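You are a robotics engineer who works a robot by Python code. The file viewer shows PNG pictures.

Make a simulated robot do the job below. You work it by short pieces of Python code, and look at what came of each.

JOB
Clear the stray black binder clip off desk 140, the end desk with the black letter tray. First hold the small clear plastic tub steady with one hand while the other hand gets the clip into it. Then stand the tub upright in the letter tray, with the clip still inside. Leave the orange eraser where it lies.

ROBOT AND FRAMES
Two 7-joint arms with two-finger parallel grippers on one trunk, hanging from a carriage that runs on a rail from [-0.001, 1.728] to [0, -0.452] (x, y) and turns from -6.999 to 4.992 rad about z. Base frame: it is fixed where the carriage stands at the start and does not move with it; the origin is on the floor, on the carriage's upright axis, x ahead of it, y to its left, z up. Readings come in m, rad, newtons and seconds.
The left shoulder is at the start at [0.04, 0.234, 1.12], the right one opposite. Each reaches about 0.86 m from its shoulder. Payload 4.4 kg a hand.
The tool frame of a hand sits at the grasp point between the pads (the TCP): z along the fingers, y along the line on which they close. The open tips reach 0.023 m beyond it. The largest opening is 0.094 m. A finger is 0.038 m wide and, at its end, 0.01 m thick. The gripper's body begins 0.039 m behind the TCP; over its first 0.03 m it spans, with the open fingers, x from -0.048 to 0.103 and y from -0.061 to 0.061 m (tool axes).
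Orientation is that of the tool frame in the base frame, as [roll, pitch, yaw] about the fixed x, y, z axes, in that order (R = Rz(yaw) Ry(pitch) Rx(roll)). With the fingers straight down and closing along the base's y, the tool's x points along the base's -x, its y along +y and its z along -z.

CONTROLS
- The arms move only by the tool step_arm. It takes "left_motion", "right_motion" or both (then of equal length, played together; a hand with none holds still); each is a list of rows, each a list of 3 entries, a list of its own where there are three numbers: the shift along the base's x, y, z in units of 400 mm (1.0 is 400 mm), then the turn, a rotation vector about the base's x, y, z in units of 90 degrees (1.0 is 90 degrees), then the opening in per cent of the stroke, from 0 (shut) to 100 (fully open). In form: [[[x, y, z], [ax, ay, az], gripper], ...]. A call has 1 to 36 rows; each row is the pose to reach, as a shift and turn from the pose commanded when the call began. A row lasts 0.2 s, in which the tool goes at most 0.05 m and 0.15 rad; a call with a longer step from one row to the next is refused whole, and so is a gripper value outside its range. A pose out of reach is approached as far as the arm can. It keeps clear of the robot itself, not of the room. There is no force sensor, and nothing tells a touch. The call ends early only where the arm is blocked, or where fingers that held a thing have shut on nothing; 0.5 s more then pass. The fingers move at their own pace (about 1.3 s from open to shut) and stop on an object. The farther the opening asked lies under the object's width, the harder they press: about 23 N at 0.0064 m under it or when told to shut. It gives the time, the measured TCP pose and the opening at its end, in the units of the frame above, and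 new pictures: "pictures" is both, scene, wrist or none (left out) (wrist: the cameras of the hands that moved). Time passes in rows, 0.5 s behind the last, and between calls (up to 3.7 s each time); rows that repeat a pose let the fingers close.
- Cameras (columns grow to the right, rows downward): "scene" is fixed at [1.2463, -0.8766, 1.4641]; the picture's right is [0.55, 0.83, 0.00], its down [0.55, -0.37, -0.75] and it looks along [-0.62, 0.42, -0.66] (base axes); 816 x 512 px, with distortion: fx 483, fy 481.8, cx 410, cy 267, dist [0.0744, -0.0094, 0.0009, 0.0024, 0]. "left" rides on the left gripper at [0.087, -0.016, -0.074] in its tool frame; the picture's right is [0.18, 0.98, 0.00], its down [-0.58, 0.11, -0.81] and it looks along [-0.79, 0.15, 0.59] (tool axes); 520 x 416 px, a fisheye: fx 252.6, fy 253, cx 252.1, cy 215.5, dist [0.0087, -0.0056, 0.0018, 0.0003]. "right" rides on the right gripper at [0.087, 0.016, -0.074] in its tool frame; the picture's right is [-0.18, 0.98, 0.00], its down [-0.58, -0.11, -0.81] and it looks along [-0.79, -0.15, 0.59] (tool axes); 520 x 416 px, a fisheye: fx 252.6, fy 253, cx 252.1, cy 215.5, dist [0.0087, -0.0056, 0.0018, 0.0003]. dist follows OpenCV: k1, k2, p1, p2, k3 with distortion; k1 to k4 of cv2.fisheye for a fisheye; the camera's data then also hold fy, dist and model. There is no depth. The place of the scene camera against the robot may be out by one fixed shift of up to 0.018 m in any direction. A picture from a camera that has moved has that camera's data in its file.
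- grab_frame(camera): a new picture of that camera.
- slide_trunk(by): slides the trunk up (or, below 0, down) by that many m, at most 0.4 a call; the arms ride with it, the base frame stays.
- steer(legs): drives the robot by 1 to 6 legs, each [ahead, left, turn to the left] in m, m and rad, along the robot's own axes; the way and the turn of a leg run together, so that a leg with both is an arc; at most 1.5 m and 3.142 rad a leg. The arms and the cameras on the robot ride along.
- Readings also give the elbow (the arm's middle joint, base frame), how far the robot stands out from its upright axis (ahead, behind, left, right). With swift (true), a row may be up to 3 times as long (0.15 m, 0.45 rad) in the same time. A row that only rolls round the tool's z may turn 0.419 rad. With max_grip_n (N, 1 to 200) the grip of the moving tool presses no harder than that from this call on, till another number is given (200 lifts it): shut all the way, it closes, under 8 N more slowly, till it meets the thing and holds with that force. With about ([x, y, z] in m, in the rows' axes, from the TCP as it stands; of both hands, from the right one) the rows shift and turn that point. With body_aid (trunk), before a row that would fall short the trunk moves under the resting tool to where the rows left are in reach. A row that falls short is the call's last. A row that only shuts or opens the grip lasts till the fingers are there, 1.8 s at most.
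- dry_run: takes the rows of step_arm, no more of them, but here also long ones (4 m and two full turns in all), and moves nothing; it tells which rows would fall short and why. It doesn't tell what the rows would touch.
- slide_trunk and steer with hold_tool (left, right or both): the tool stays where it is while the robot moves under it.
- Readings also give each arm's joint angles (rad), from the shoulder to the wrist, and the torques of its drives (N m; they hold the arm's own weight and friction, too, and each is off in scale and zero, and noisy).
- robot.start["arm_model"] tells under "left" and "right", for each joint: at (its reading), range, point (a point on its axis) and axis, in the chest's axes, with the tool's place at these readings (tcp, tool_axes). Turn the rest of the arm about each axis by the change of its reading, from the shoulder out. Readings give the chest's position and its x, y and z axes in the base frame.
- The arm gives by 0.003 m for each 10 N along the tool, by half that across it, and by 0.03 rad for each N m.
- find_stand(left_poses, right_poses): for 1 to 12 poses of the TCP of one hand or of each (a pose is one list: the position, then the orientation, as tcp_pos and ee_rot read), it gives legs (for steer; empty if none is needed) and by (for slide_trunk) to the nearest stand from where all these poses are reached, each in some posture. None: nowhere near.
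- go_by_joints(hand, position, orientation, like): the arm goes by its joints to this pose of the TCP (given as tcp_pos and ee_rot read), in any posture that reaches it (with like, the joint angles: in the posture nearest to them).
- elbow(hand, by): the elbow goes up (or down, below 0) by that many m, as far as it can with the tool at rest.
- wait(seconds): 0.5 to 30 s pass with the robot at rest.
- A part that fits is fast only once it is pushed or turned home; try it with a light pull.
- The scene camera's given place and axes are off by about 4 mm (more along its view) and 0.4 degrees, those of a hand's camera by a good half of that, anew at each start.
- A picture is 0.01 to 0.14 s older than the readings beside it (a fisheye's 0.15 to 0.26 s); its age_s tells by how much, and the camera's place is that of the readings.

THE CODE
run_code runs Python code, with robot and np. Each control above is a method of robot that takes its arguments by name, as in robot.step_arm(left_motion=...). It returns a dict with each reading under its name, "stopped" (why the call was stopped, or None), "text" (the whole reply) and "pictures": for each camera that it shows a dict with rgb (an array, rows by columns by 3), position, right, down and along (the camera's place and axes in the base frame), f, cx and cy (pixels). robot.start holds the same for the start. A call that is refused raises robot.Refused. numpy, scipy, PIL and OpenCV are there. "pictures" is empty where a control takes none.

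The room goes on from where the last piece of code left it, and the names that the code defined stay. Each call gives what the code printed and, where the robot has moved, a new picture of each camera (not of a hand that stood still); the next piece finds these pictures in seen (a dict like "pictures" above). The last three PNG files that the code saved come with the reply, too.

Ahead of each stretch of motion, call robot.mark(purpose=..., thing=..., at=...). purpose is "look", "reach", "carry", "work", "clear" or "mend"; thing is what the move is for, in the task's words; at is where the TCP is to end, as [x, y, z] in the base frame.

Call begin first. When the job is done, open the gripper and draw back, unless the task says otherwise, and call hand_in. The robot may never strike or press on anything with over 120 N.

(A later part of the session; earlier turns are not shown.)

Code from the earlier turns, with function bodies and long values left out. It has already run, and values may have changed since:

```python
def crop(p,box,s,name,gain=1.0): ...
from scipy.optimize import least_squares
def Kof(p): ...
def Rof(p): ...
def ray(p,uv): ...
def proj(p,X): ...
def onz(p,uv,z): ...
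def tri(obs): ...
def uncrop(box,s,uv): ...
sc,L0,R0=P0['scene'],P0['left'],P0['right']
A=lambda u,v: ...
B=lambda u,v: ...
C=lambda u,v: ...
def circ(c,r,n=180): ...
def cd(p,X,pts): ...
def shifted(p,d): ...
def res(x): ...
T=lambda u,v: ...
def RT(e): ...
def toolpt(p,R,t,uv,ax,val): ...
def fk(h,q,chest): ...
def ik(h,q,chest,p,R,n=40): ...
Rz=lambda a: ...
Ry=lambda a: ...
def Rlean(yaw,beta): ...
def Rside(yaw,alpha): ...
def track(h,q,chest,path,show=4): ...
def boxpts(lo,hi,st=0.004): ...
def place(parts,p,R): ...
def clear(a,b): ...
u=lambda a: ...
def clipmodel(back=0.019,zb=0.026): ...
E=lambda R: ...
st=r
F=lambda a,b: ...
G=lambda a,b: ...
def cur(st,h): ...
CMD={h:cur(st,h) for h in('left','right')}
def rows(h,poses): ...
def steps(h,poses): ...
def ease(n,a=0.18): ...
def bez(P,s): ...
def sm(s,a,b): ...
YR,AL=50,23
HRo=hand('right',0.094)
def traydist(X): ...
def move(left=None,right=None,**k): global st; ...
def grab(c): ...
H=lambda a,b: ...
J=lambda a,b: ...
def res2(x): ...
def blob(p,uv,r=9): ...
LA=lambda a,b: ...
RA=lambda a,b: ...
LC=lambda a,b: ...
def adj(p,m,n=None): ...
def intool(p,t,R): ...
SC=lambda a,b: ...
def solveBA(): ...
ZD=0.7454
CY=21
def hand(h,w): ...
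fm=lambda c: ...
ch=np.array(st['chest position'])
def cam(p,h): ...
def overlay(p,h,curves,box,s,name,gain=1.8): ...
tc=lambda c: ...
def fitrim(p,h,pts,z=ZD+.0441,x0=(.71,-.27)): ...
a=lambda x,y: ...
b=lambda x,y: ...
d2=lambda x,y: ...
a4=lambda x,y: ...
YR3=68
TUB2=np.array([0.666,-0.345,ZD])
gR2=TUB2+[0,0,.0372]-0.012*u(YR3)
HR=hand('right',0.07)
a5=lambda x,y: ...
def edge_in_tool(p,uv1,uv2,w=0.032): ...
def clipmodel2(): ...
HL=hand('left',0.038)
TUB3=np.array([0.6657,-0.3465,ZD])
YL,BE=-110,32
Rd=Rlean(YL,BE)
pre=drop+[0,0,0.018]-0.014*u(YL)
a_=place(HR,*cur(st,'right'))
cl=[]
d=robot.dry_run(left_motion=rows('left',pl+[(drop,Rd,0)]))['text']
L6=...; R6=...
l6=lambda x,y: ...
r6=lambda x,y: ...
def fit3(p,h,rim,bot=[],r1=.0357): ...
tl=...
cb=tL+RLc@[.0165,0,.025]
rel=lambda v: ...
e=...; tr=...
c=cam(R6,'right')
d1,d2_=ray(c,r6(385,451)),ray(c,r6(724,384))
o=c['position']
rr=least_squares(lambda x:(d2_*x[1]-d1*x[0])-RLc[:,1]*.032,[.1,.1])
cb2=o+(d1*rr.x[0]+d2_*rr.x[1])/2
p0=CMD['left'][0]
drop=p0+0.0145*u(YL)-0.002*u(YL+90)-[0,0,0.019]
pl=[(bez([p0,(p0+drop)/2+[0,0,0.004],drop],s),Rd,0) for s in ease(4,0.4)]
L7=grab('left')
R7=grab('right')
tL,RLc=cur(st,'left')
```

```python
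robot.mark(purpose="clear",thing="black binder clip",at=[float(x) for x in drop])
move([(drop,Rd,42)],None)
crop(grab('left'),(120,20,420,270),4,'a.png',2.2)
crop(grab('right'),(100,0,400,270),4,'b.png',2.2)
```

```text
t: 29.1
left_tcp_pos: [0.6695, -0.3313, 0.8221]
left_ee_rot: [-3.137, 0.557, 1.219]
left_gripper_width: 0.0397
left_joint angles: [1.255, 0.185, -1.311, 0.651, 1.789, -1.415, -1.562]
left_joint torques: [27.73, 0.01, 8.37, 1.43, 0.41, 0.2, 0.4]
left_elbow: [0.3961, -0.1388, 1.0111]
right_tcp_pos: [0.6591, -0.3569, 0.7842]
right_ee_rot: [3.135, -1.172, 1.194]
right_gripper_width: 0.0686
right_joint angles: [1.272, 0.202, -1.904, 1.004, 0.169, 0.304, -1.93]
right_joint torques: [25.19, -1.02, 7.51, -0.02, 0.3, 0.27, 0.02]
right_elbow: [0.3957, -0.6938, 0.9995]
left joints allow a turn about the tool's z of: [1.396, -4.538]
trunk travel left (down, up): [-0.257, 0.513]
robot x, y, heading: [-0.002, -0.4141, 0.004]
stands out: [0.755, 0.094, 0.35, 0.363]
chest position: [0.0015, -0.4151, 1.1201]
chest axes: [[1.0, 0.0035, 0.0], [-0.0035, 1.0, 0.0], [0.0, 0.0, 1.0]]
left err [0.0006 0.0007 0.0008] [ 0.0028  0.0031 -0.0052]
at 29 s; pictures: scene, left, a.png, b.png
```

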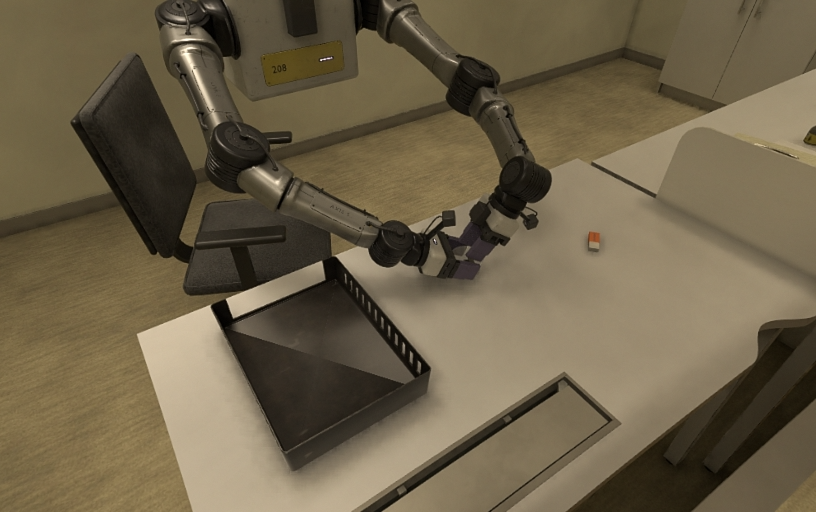

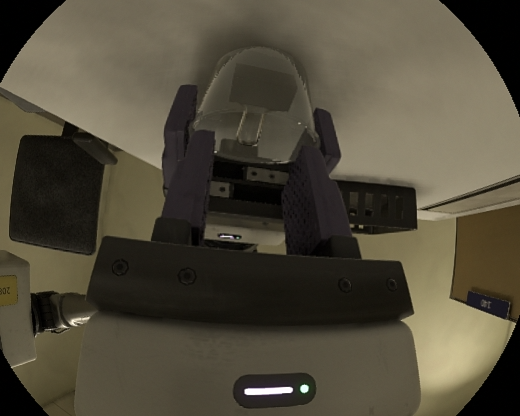

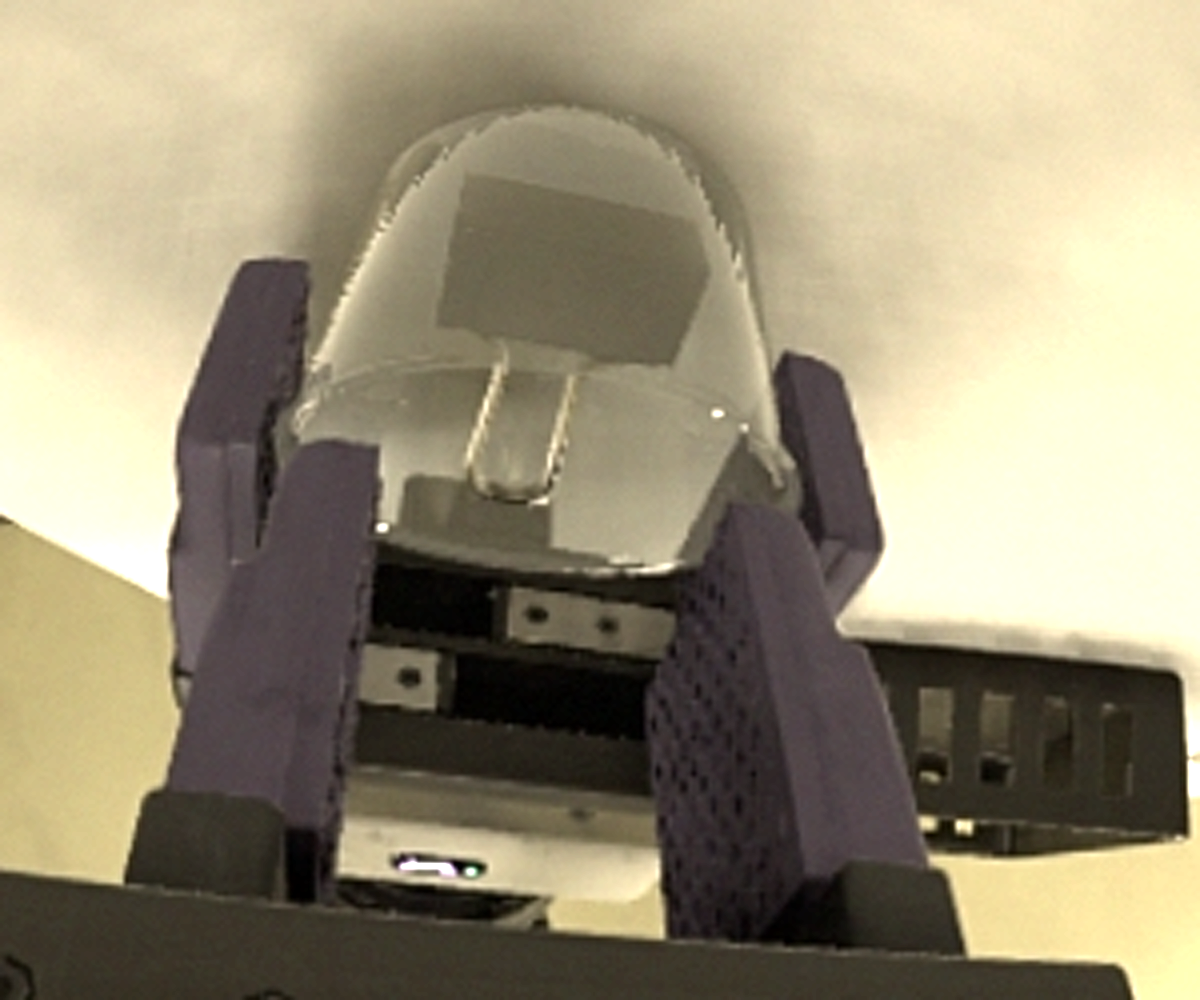

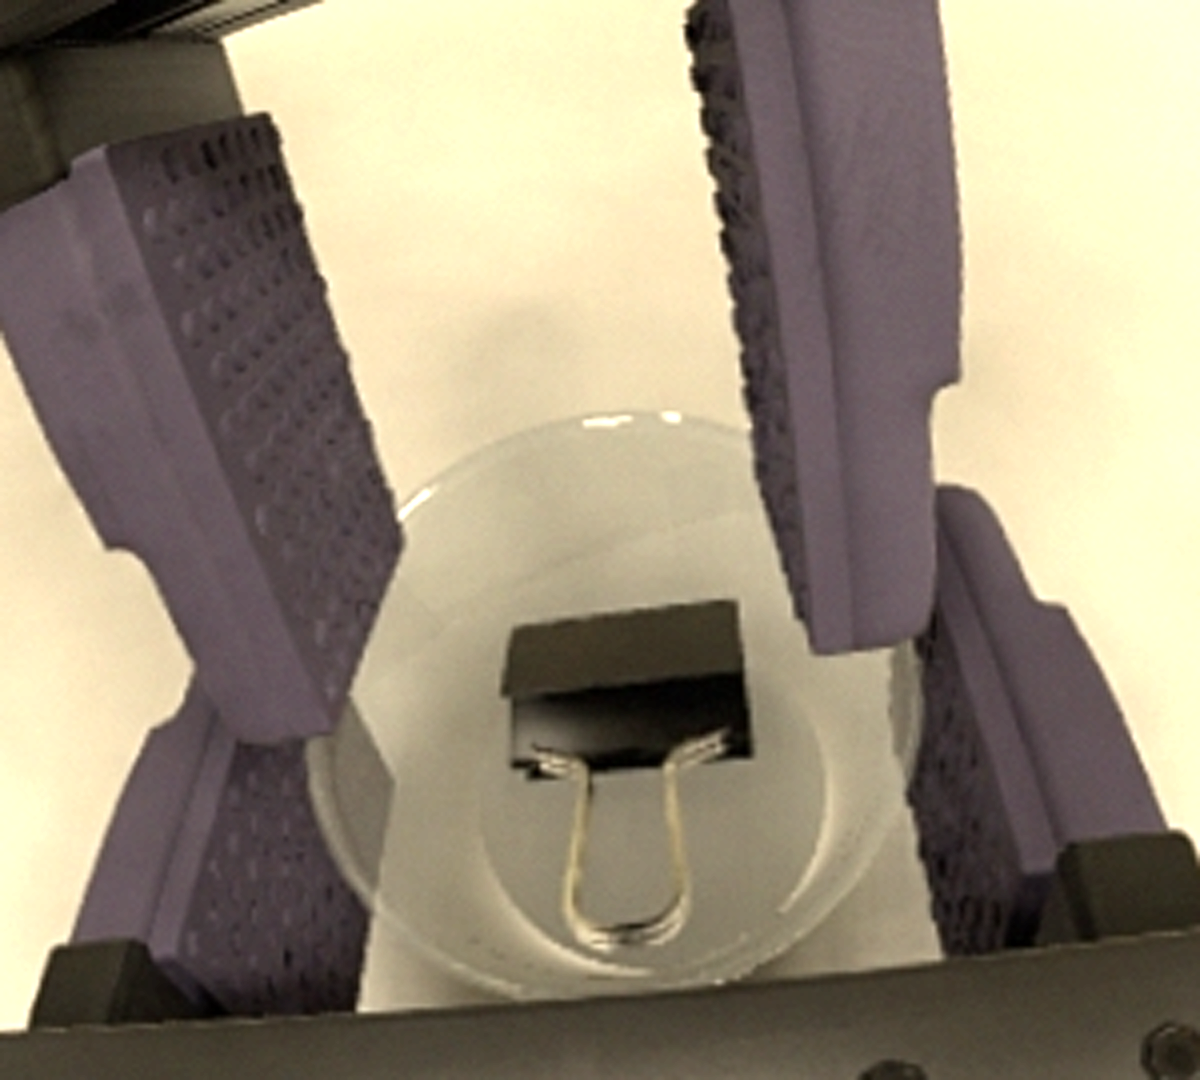

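```python
restL=np.array([0.58,-0.23,0.96])
pl=[(bez([drop,drop+[0,0.025,0.06],restL],s),Rlean(YL+20*sm(s,0.15,1),BE-17*sm(s,0.15,1)),42+58*sm(s,0.25,1)) for s in ease(9,0.3)]
d=robot.dry_run(left_motion=rows('left',pl))['text'];print(d,steps('left',pl))
a_=place(HR,*cur(st,'right'))
print([fm(clear(a_,place(hand('left',g*.00094),p,R))[:1]) for p,R,g in pl[:5]])
if 'every row' in d:
    robot.mark(purpose="clear",thing="black binder clip",at=[float(x) for x in restL])
    move(pl,None)
YT=5
putR=np.array([0.685,-0.713,0.7824+0.0036])-0.012*u(YT)
hov=putR+[0,0,0.015]
p0=CMD['right'][0]
cp=[p0,p0+[0,0,0.13],p0+[0,-0.08,0.14],hov+[0,0.03,0.14],hov+[0,0,0.14],hov]
prT=[(bez(cp,s),Rside(YR3+(YT-YR3)*sm(s,0.05,0.85),AL),0) for s in ease(24,0.3)]
def walls(X):
    W=[((.525,-.592,.7),(.877,-.584,.812)),((.525,-.843,.7),(.877,-.834,.812)),((.868,-.843,.7),(.877,-.584,.812)),((.525,-.625,.7),(.537,-.584,.812)),((.525,-.843,.7),(.537,-.80,.812)),((.525,-.843,.7),(.537,-.584,.76))]
    return min(np.linalg.norm(np.maximum(0,np.maximum(np.array(lo)-X,X-np.array(hi))),axis=1).min() for lo,hi in W)
HRt=dict(HR);HRt['tub']=(np.concatenate([circ(TUB2+[0,0,z],0.0276+z*0.193) for z in (0,.02,.044)])-gR2)@Rside(YR3,AL)
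q=st['right_joint angles']
for i,(p,R,g) in enumerate(prT+[(putR,prT[-1][1],0)]):
    q,e,pts=ik('right',q,ch,p,R)
    if i%2==0:print(i,p,round(walls(np.concatenate(list(place(HRt,p,R).values()))),3),round(walls(np.linspace(pts[3],pts[5],30)),3),np.round(q,2),pts[3])
print(steps('right',prT),robot.dry_run(right_motion=rows('right',prT+[(putR,prT[-1][1],0)]))['text'])
```

```text
every row is in reach (np.float64(0.03385445062930977), 0.11072442994586768)
[[(0.007, 'fing', 'fing')], [(0.019, 'fing', 'fing')], [(0.039, 'fing', 'fing')], [(0.055, 'cam', 'fing')], [(inf, 'body', 'body')]]
t: 31.3
left_tcp_pos: [0.5812, -0.2294, 0.9632]
left_ee_rot: [-3.142, 0.263, 1.572]
left_gripper_width: 0.0938
left_joint angles: [1.482, 0.7, -1.438, 1.569, 1.674, -1.445, -0.716]
left_joint torques: [22.29, 0.86, 11.96, -1.11, 0.08, 0.35, 0.4]
left_elbow: [0.344, 0.0374, 1.096]
right_tcp_pos: [0.659, -0.3568, 0.7842]
right_ee_rot: [3.135, -1.172, 1.194]
right_gripper_width: 0.0686
right_joint angles: [1.274, 0.202, -1.904, 1.005, 0.169, 0.302, -1.93]
right_joint torques: [25.15, -1.01, 7.71, -0.29, 0.28, 0.22, -0.03]
right_elbow: [0.3957, -0.6938, 0.9995]
left joints allow a turn about the tool's z of: [2.269, -3.665]
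trunk travel left (down, up): [-0.257, 0.513]
robot x, y, heading: [-0.002, -0.4141, 0.004]
stands out: [0.711, 0.094, 0.527, 0.363]
chest position: [-0.0002, -0.4152, 1.119]
chest axes: [[1.0, 0.0035, -0.0001], [-0.0035, 1.0, 0.0002], [0.0001, -0.0002, 1.0]]
left err [0.0012 0.0006 0.0032] [-0.0012 -0.0004  0.0013]
0 [ 0.6615 -0.3562  0.7901] 0.031 0.087 [ 1.29  0.2  -1.91  1.01  0.17  0.3  -1.92] [ 0.3964 -0.6942  1.006 ]
2 [ 0.6615 -0.3589  0.8162] 0.05 0.105 [ 1.34  0.23 -1.94  1.09  0.18  0.27 -1.88] [ 0.401  -0.7053  1.0269]
4 [ 0.6617 -0.3716  0.8505] 0.076 0.127 [ 1.42  0.29 -1.95  1.2   0.2   0.2  -1.84] [ 0.403  -0.7267  1.0542]
6 [ 0.6625 -0.4051  0.8833] 0.093 0.144 [ 1.48  0.39 -1.94  1.36  0.22  0.05 -1.82] [ 0.3962 -0.7648  1.0774]
8 [ 0.6641 -0.4568  0.9054] 0.093 0.157 [ 1.5   0.53 -1.89  1.52  0.24 -0.15 -1.8 ] [ 0.3788 -0.8103  1.0858]
10 [ 0.6661 -0.5188  0.9182] 0.081 0.17 [ 1.48  0.66 -1.83  1.64  0.23 -0.35 -1.77] [ 0.3548 -0.8525  1.0835]
12 [ 0.6684 -0.5825  0.9228] 0.074 0.175 [ 1.45  0.76 -1.78  1.7   0.2  -0.53 -1.72] [ 0.3307 -0.8844  1.0783]
14 [ 0.6705 -0.6391  0.9183] 0.071 0.177 [ 1.41  0.83 -1.74  1.72  0.16 -0.65 -1.66] [ 0.3115 -0.905   1.072 ]
16 [ 0.672  -0.6816  0.9021] 0.077 0.171 [ 1.36  0.88 -1.72  1.7   0.11 -0.71 -1.6 ] [ 0.2986 -0.9159  1.0621]
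18 [ 0.6728 -0.7054  0.8716] 0.075 0.147 [ 1.29  0.89 -1.7   1.65  0.03 -0.68 -1.54] [ 0.2911 -0.919   1.0459]
20 [ 0.673  -0.7128  0.8365] 0.049 0.115 [ 1.22  0.87 -1.68  1.59 -0.07 -0.64 -1.48] [ 0.289  -0.9145  1.0257]
22 [ 0.673  -0.714   0.8089] 0.034 0.094 [ 1.15  0.85 -1.66  1.53 -0.15 -0.61 -1.43] [ 0.2888 -0.908   1.0087]
24 [ 0.673 -0.714  0.786] 0.031 0.079 [ 1.1   0.82 -1.64  1.48 -0.22 -0.59 -1.39] [ 0.2887 -0.9013  0.9941]
(np.float64(0.03239884533404487), 0.10912033149554674) every row is in reach
at 31 s; pictures: scene, left
```

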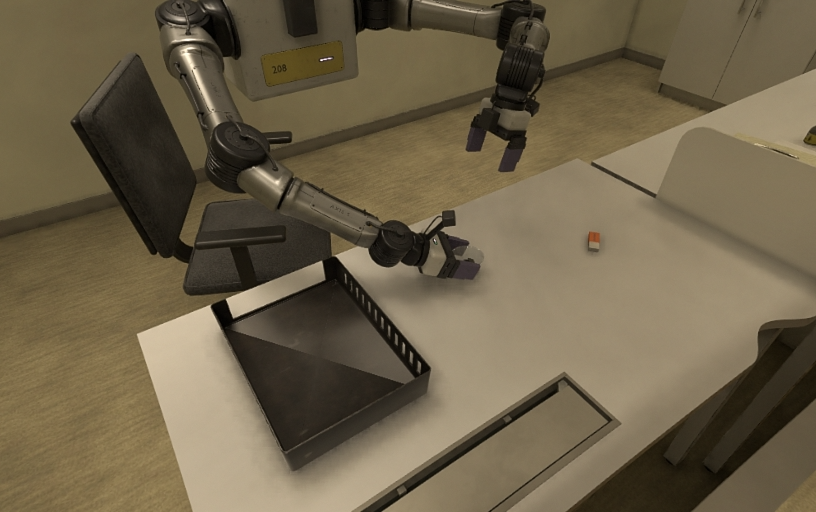

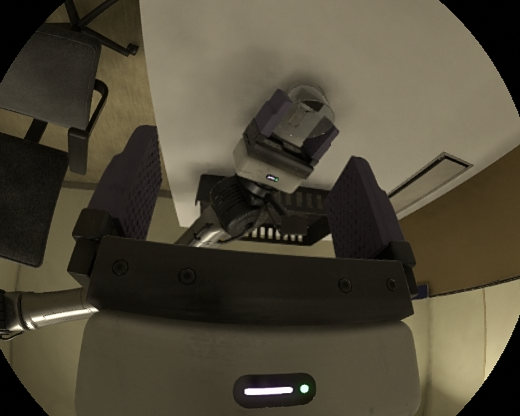

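```python
Rbefore=grab('right')
cp=[p0,p0+[0,0,0.10],p0+[0,-0.09,0.125],hov+[0,0.05,0.115],hov+[0,0,0.10],hov]
prT=[(bez(cp,s),Rside(YR3+(YT-YR3)*sm(s,0.05,0.85),AL),0) for s in ease(21,0.3)]
w=[round(float(walls(np.concatenate(list(place(HRt,p,R).values())))),3) for p,R,g in prT];print(w,steps('right',prT))
d=robot.dry_run(right_motion=rows('right',prT))['text'];print(d)
if min(w)>0.025 and 'every row' in d:
    robot.mark(purpose="carry",thing="small clear plastic tub",at=[float(x) for x in putR])
    move(None,prT,max_grip_n=8)
    R8=grab('right');S8=grab('scene')
    crop(np.hstack([Rbefore['rgb'][80:260,150:370],R8['rgb'][80:260,150:370]]),(0,0,440,180),3,'a.png',2)
    crop(S8,(190,235,450,485),4,'b.png',1.8)
```

```text
[0.031, 0.037, 0.047, 0.059, 0.069, 0.076, 0.076, 0.074, 0.065, 0.058, 0.049, 0.048, 0.045, 0.052, 0.057, 0.063, 0.061, 0.048, 0.038, 0.033, 0.032] (np.float64(0.035701479557581496), 0.12501915610632636)
every row is in reach
t: 35.9
left_tcp_pos: [0.5814, -0.2302, 0.9601]
left_ee_rot: [-3.142, 0.263, 1.57]
left_gripper_width: 0.0938
left_joint angles: [1.48, 0.698, -1.438, 1.567, 1.674, -1.445, -0.719]
left_joint torques: [23.17, 0.6, 12.28, -1.15, 0.0, 0.43, 0.26]
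left_elbow: [0.344, 0.0374, 1.096]
right_tcp_pos: [0.6735, -0.7143, 0.8026]
right_ee_rot: [3.14, -1.172, 0.088]
right_gripper_width: 0.0686
right_joint angles: [1.094, 0.845, -1.585, 1.52, -0.154, -0.604, -1.477]
right_joint torques: [20.36, 4.25, 9.45, 1.52, -0.6, -0.08, 0.03]
right_elbow: [0.2827, -0.9068, 0.9941]
right joints allow a turn about the tool's z of: [5.585, -2.269]
trunk travel left (down, up): [-0.257, 0.513]
robot x, y, heading: [-0.002, -0.4141, 0.004]
stands out: [0.703, 0.094, 0.526, 0.564]
chest position: [0.0003, -0.4151, 1.1196]
chest axes: [[1.0, 0.0035, 0.0], [-0.0035, 1.0, 0.0001], [0.0, -0.0001, 1.0]]
right err [ 0.0005 -0.0003  0.0016] [-0.0004 -0.0027 -0.0007]
at 36 s; pictures: scene, right, a.png, b.png
```

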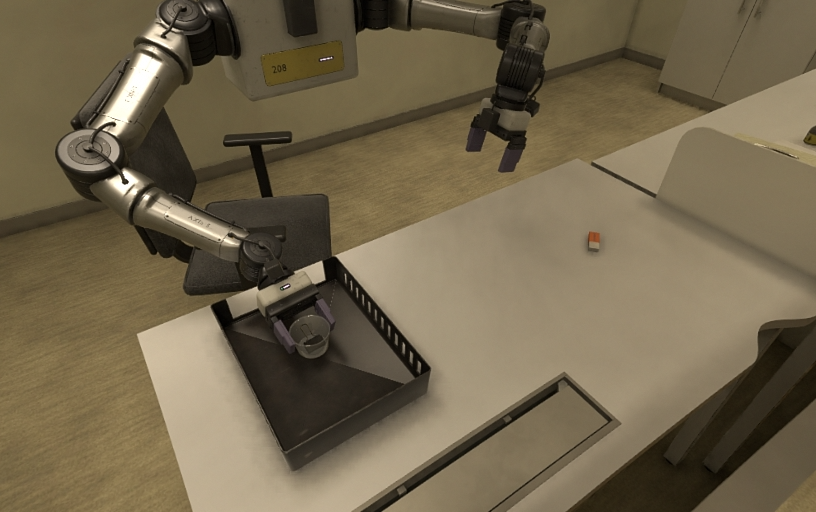

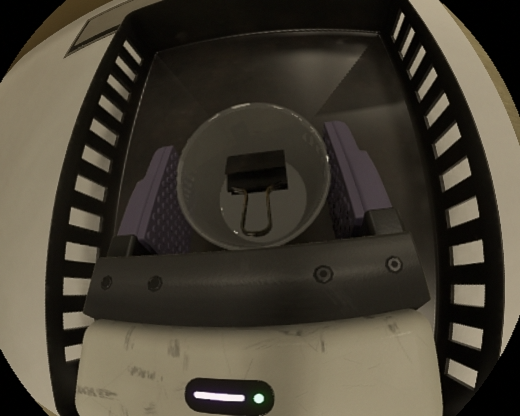

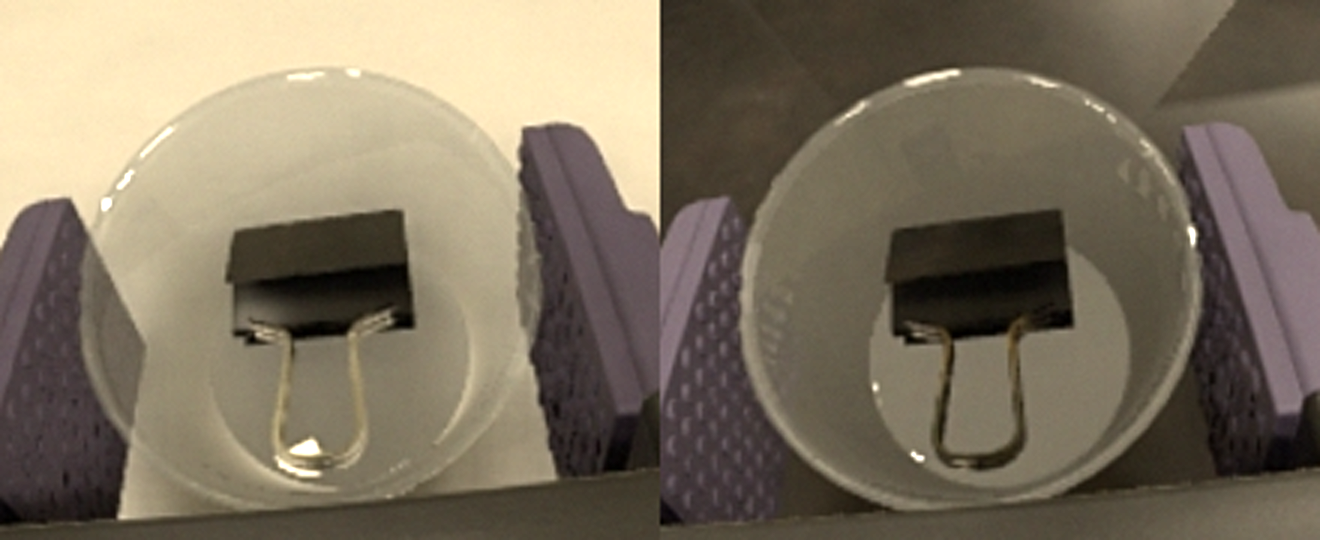

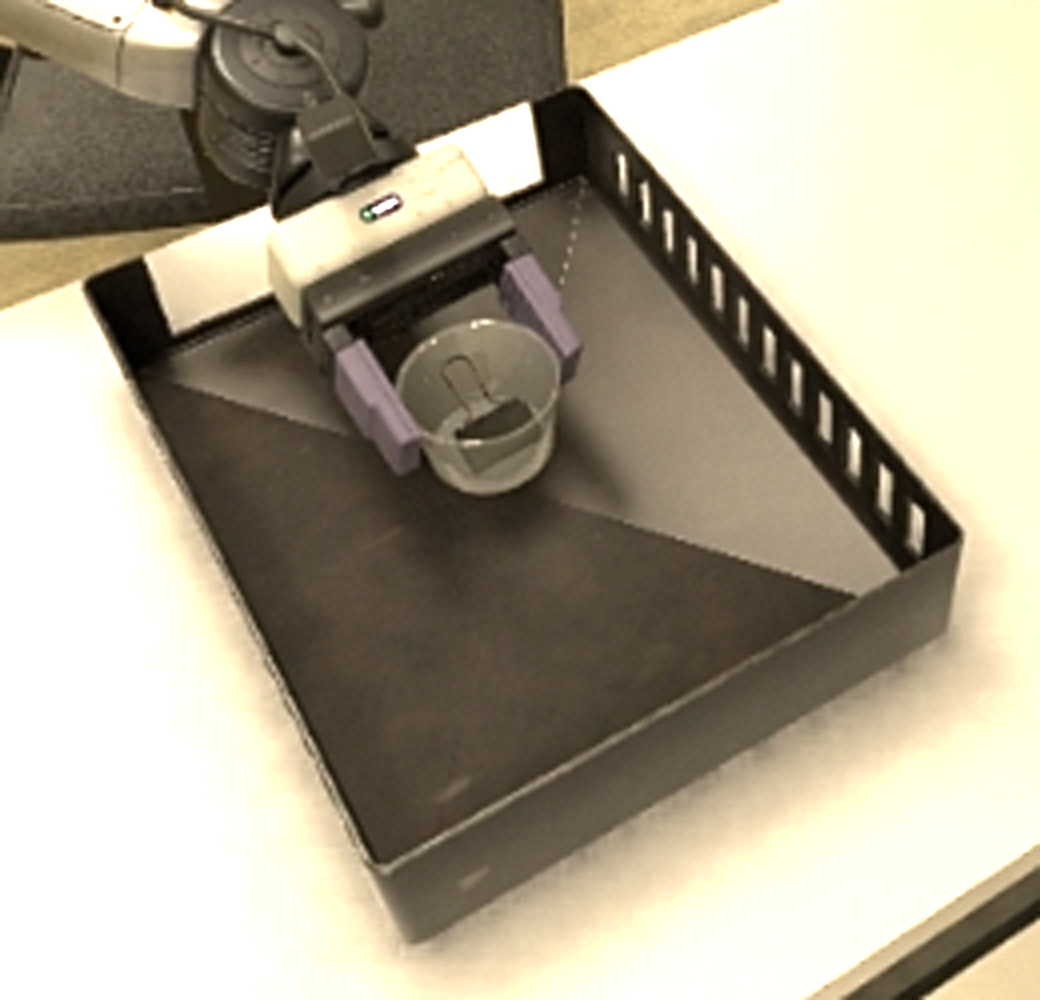

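```python
Rp=CMD['right'][1];put=putR-[0,0,0.0015]
robot.mark(purpose="carry",thing="small clear plastic tub",at=[float(x) for x in put])
move(None,[(hov+(put-hov)*s,Rp,0) for s in (0.4,0.72,0.9,1)])
R9=grab('right');S9=grab('scene')
crop(np.hstack([R8['rgb'][80:260,150:370],R9['rgb'][80:260,150:370]]),(0,0,440,180),3,'a.png',2)
crop(S9,(250,270,370,390),8,'b.png',2.2)
```

```text
t: 36.8
left_tcp_pos: [0.5813, -0.2304, 0.9601]
left_ee_rot: [-3.142, 0.265, 1.57]
left_gripper_width: 0.0938
left_joint angles: [1.48, 0.698, -1.438, 1.567, 1.674, -1.445, -0.719]
left_joint torques: [23.61, 0.81, 11.82, -0.52, 0.0, 0.5, 0.39]
left_elbow: [0.344, 0.0374, 1.096]
right_tcp_pos: [0.6729, -0.7145, 0.7875]
right_ee_rot: [3.14, -1.172, 0.09]
right_gripper_width: 0.0686
right_joint angles: [1.061, 0.827, -1.571, 1.489, -0.194, -0.59, -1.45]
right_joint torques: [18.81, 4.79, 8.09, 1.37, -0.36, -0.12, -0.02]
right_elbow: [0.283, -0.9009, 0.9837]
right joints allow a turn about the tool's z of: [5.585, -2.443]
trunk travel left (down, up): [-0.257, 0.513]
robot x, y, heading: [-0.002, -0.4141, 0.004]
stands out: [0.703, 0.094, 0.526, 0.559]
chest position: [0.0003, -0.4152, 1.1196]
chest axes: [[1.0, 0.0035, -0.0001], [-0.0035, 1.0, 0.0], [0.0001, 0.0, 1.0]]
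right err [-0.0001 -0.0005  0.003 ] [-0.0004 -0.0027  0.0013]
at 37 s; pictures: scene, right, a.png, b.png
```

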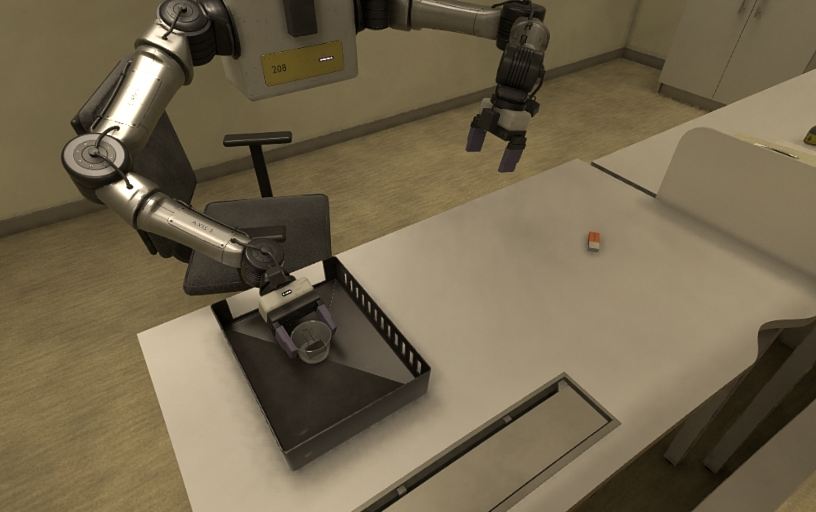

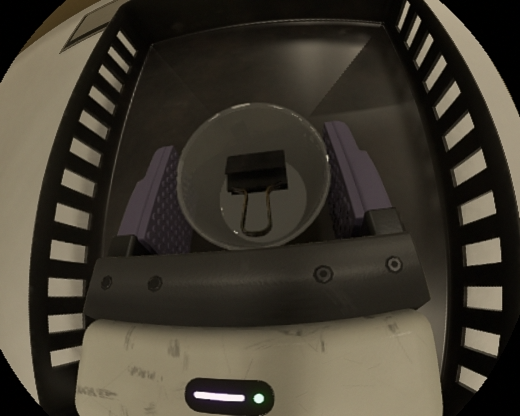

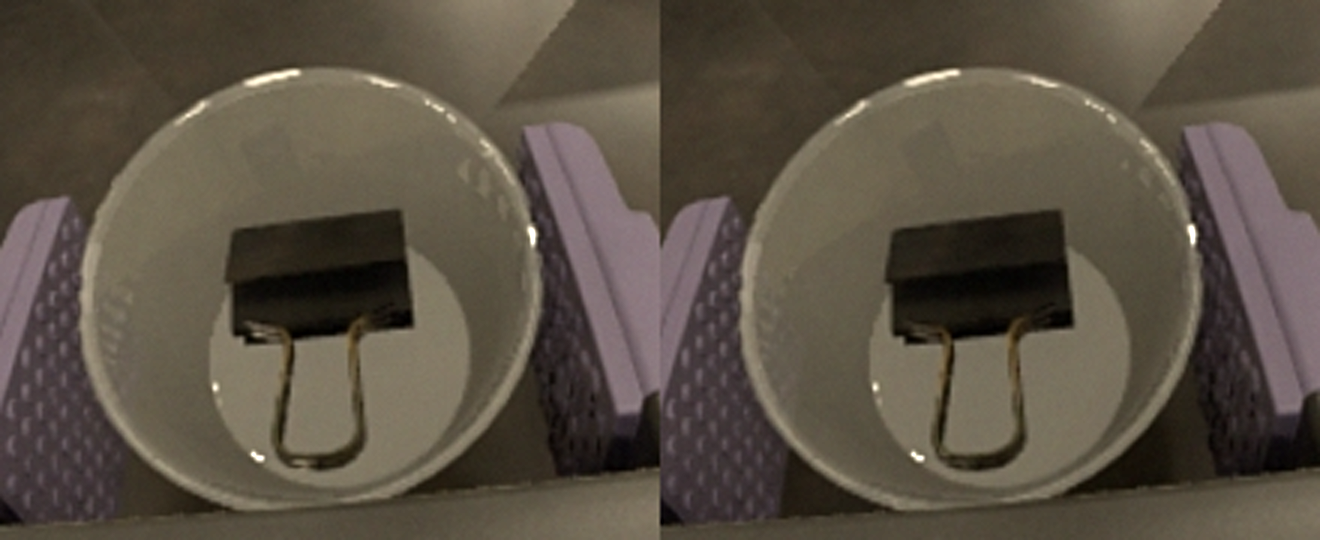

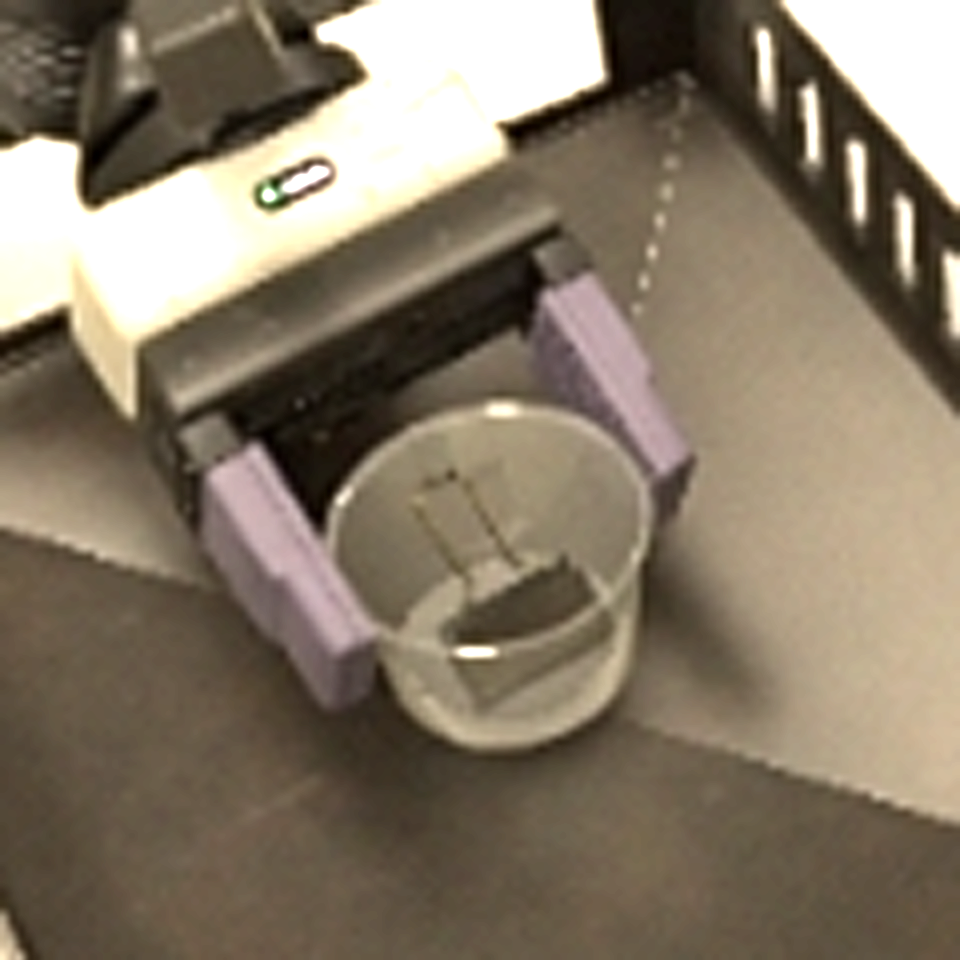

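```python
out=put-0.12*u(YT)+[0,0,0.15]
robot.mark(purpose="clear",thing="small clear plastic tub",at=[float(x) for x in out])
pr=[(put,Rp,100)]+[(bez([put,put-0.04*u(YT)+[0,0,0.06],out],s),Rp,100) for s in ease(9,0.35)]
print([round(float(walls(np.concatenate(list(place(HRo,p,R).values())))),3) for p,R,g in pr])
d=robot.dry_run(right_motion=rows('right',pr))['text'];print(d)
if 'every row' in d:
    move(None,pr)
    S10=grab('scene');R10=grab('right')
    crop(S10,(250,280,370,400),8,'a.png',2.2)
    df=np.abs(S10['rgb'].astype(int)-sc['rgb'].astype(int)).astype(np.uint8)
    crop(df,(0,0,816,512),1.5,'b.png',3)
```

```text
[0.031, 0.031, 0.031, 0.033, 0.041, 0.053, 0.066, 0.086, 0.099, 0.104]
every row is in reach
t: 40.0
left_tcp_pos: [0.5811, -0.2304, 0.9599]
left_ee_rot: [-3.142, 0.265, 1.57]
left_gripper_width: 0.0938
left_joint angles: [1.478, 0.698, -1.438, 1.569, 1.674, -1.445, -0.717]
left_joint torques: [23.29, 0.61, 11.13, -0.25, -0.04, 0.38, 0.46]
left_elbow: [0.344, 0.0374, 1.096]
right_tcp_pos: [0.5529, -0.7246, 0.9371]
right_ee_rot: [3.141, -1.173, 0.088]
right_gripper_width: 0.0941
right_joint angles: [1.29, 1.196, -1.618, 2.145, 0.096, -0.869, -1.644]
right_joint torques: [14.09, 3.04, 8.96, 1.58, -0.76, 0.08, 0.0]
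right_elbow: [0.2017, -0.9848, 1.0734]
right joints allow a turn about the tool's z of: [6.283, -1.92]
trunk travel left (down, up): [-0.257, 0.513]
robot x, y, heading: [-0.002, -0.4141, 0.004]
stands out: [0.641, 0.094, 0.526, 0.642]
chest position: [0.0003, -0.4151, 1.1199]
chest axes: [[1.0, 0.0035, 0.0], [-0.0035, 1.0, 0.0001], [0.0, -0.0001, 1.0]]
right err [-0.0006 -0.0001  0.0026] [ 0.0001 -0.0036  0.0002]
at 40 s; pictures: scene, right, a.png, b.png
```

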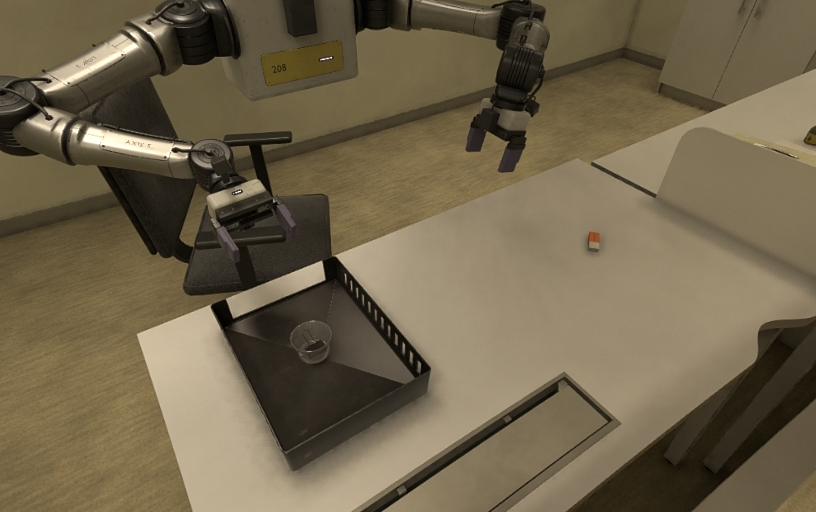

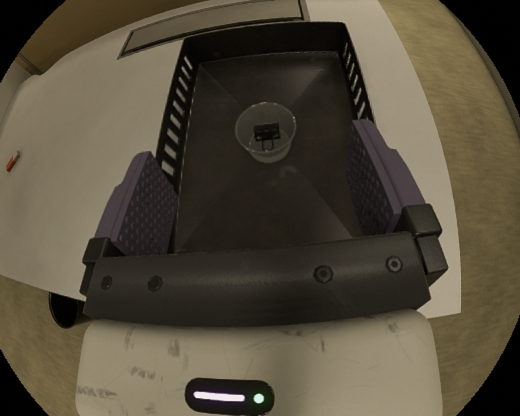

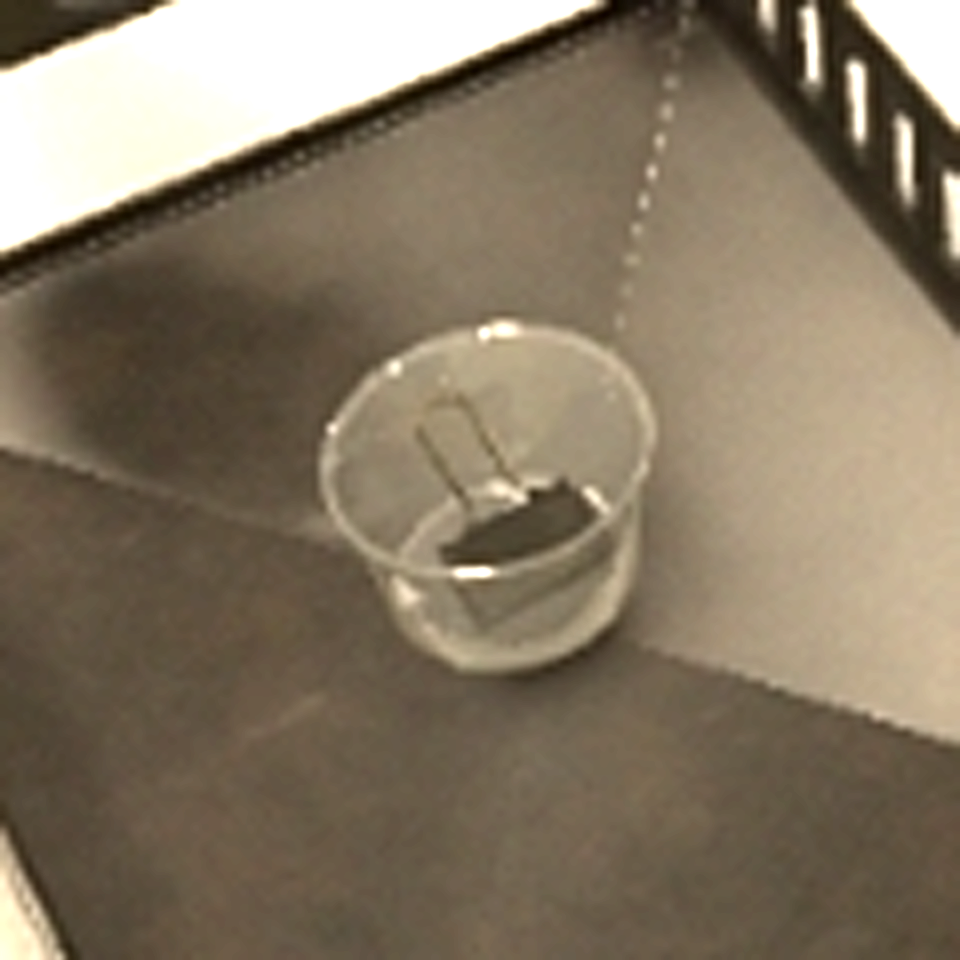

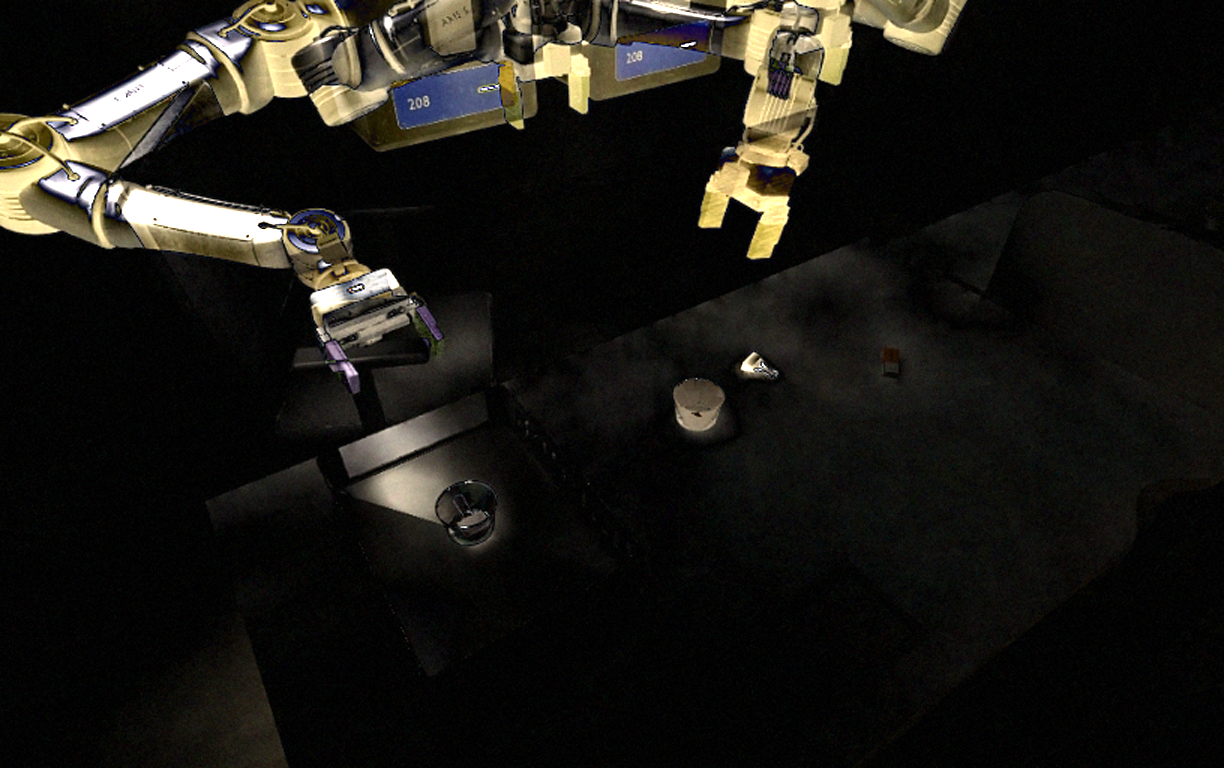

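Request:
hand_in()

```text
Handed in.
```

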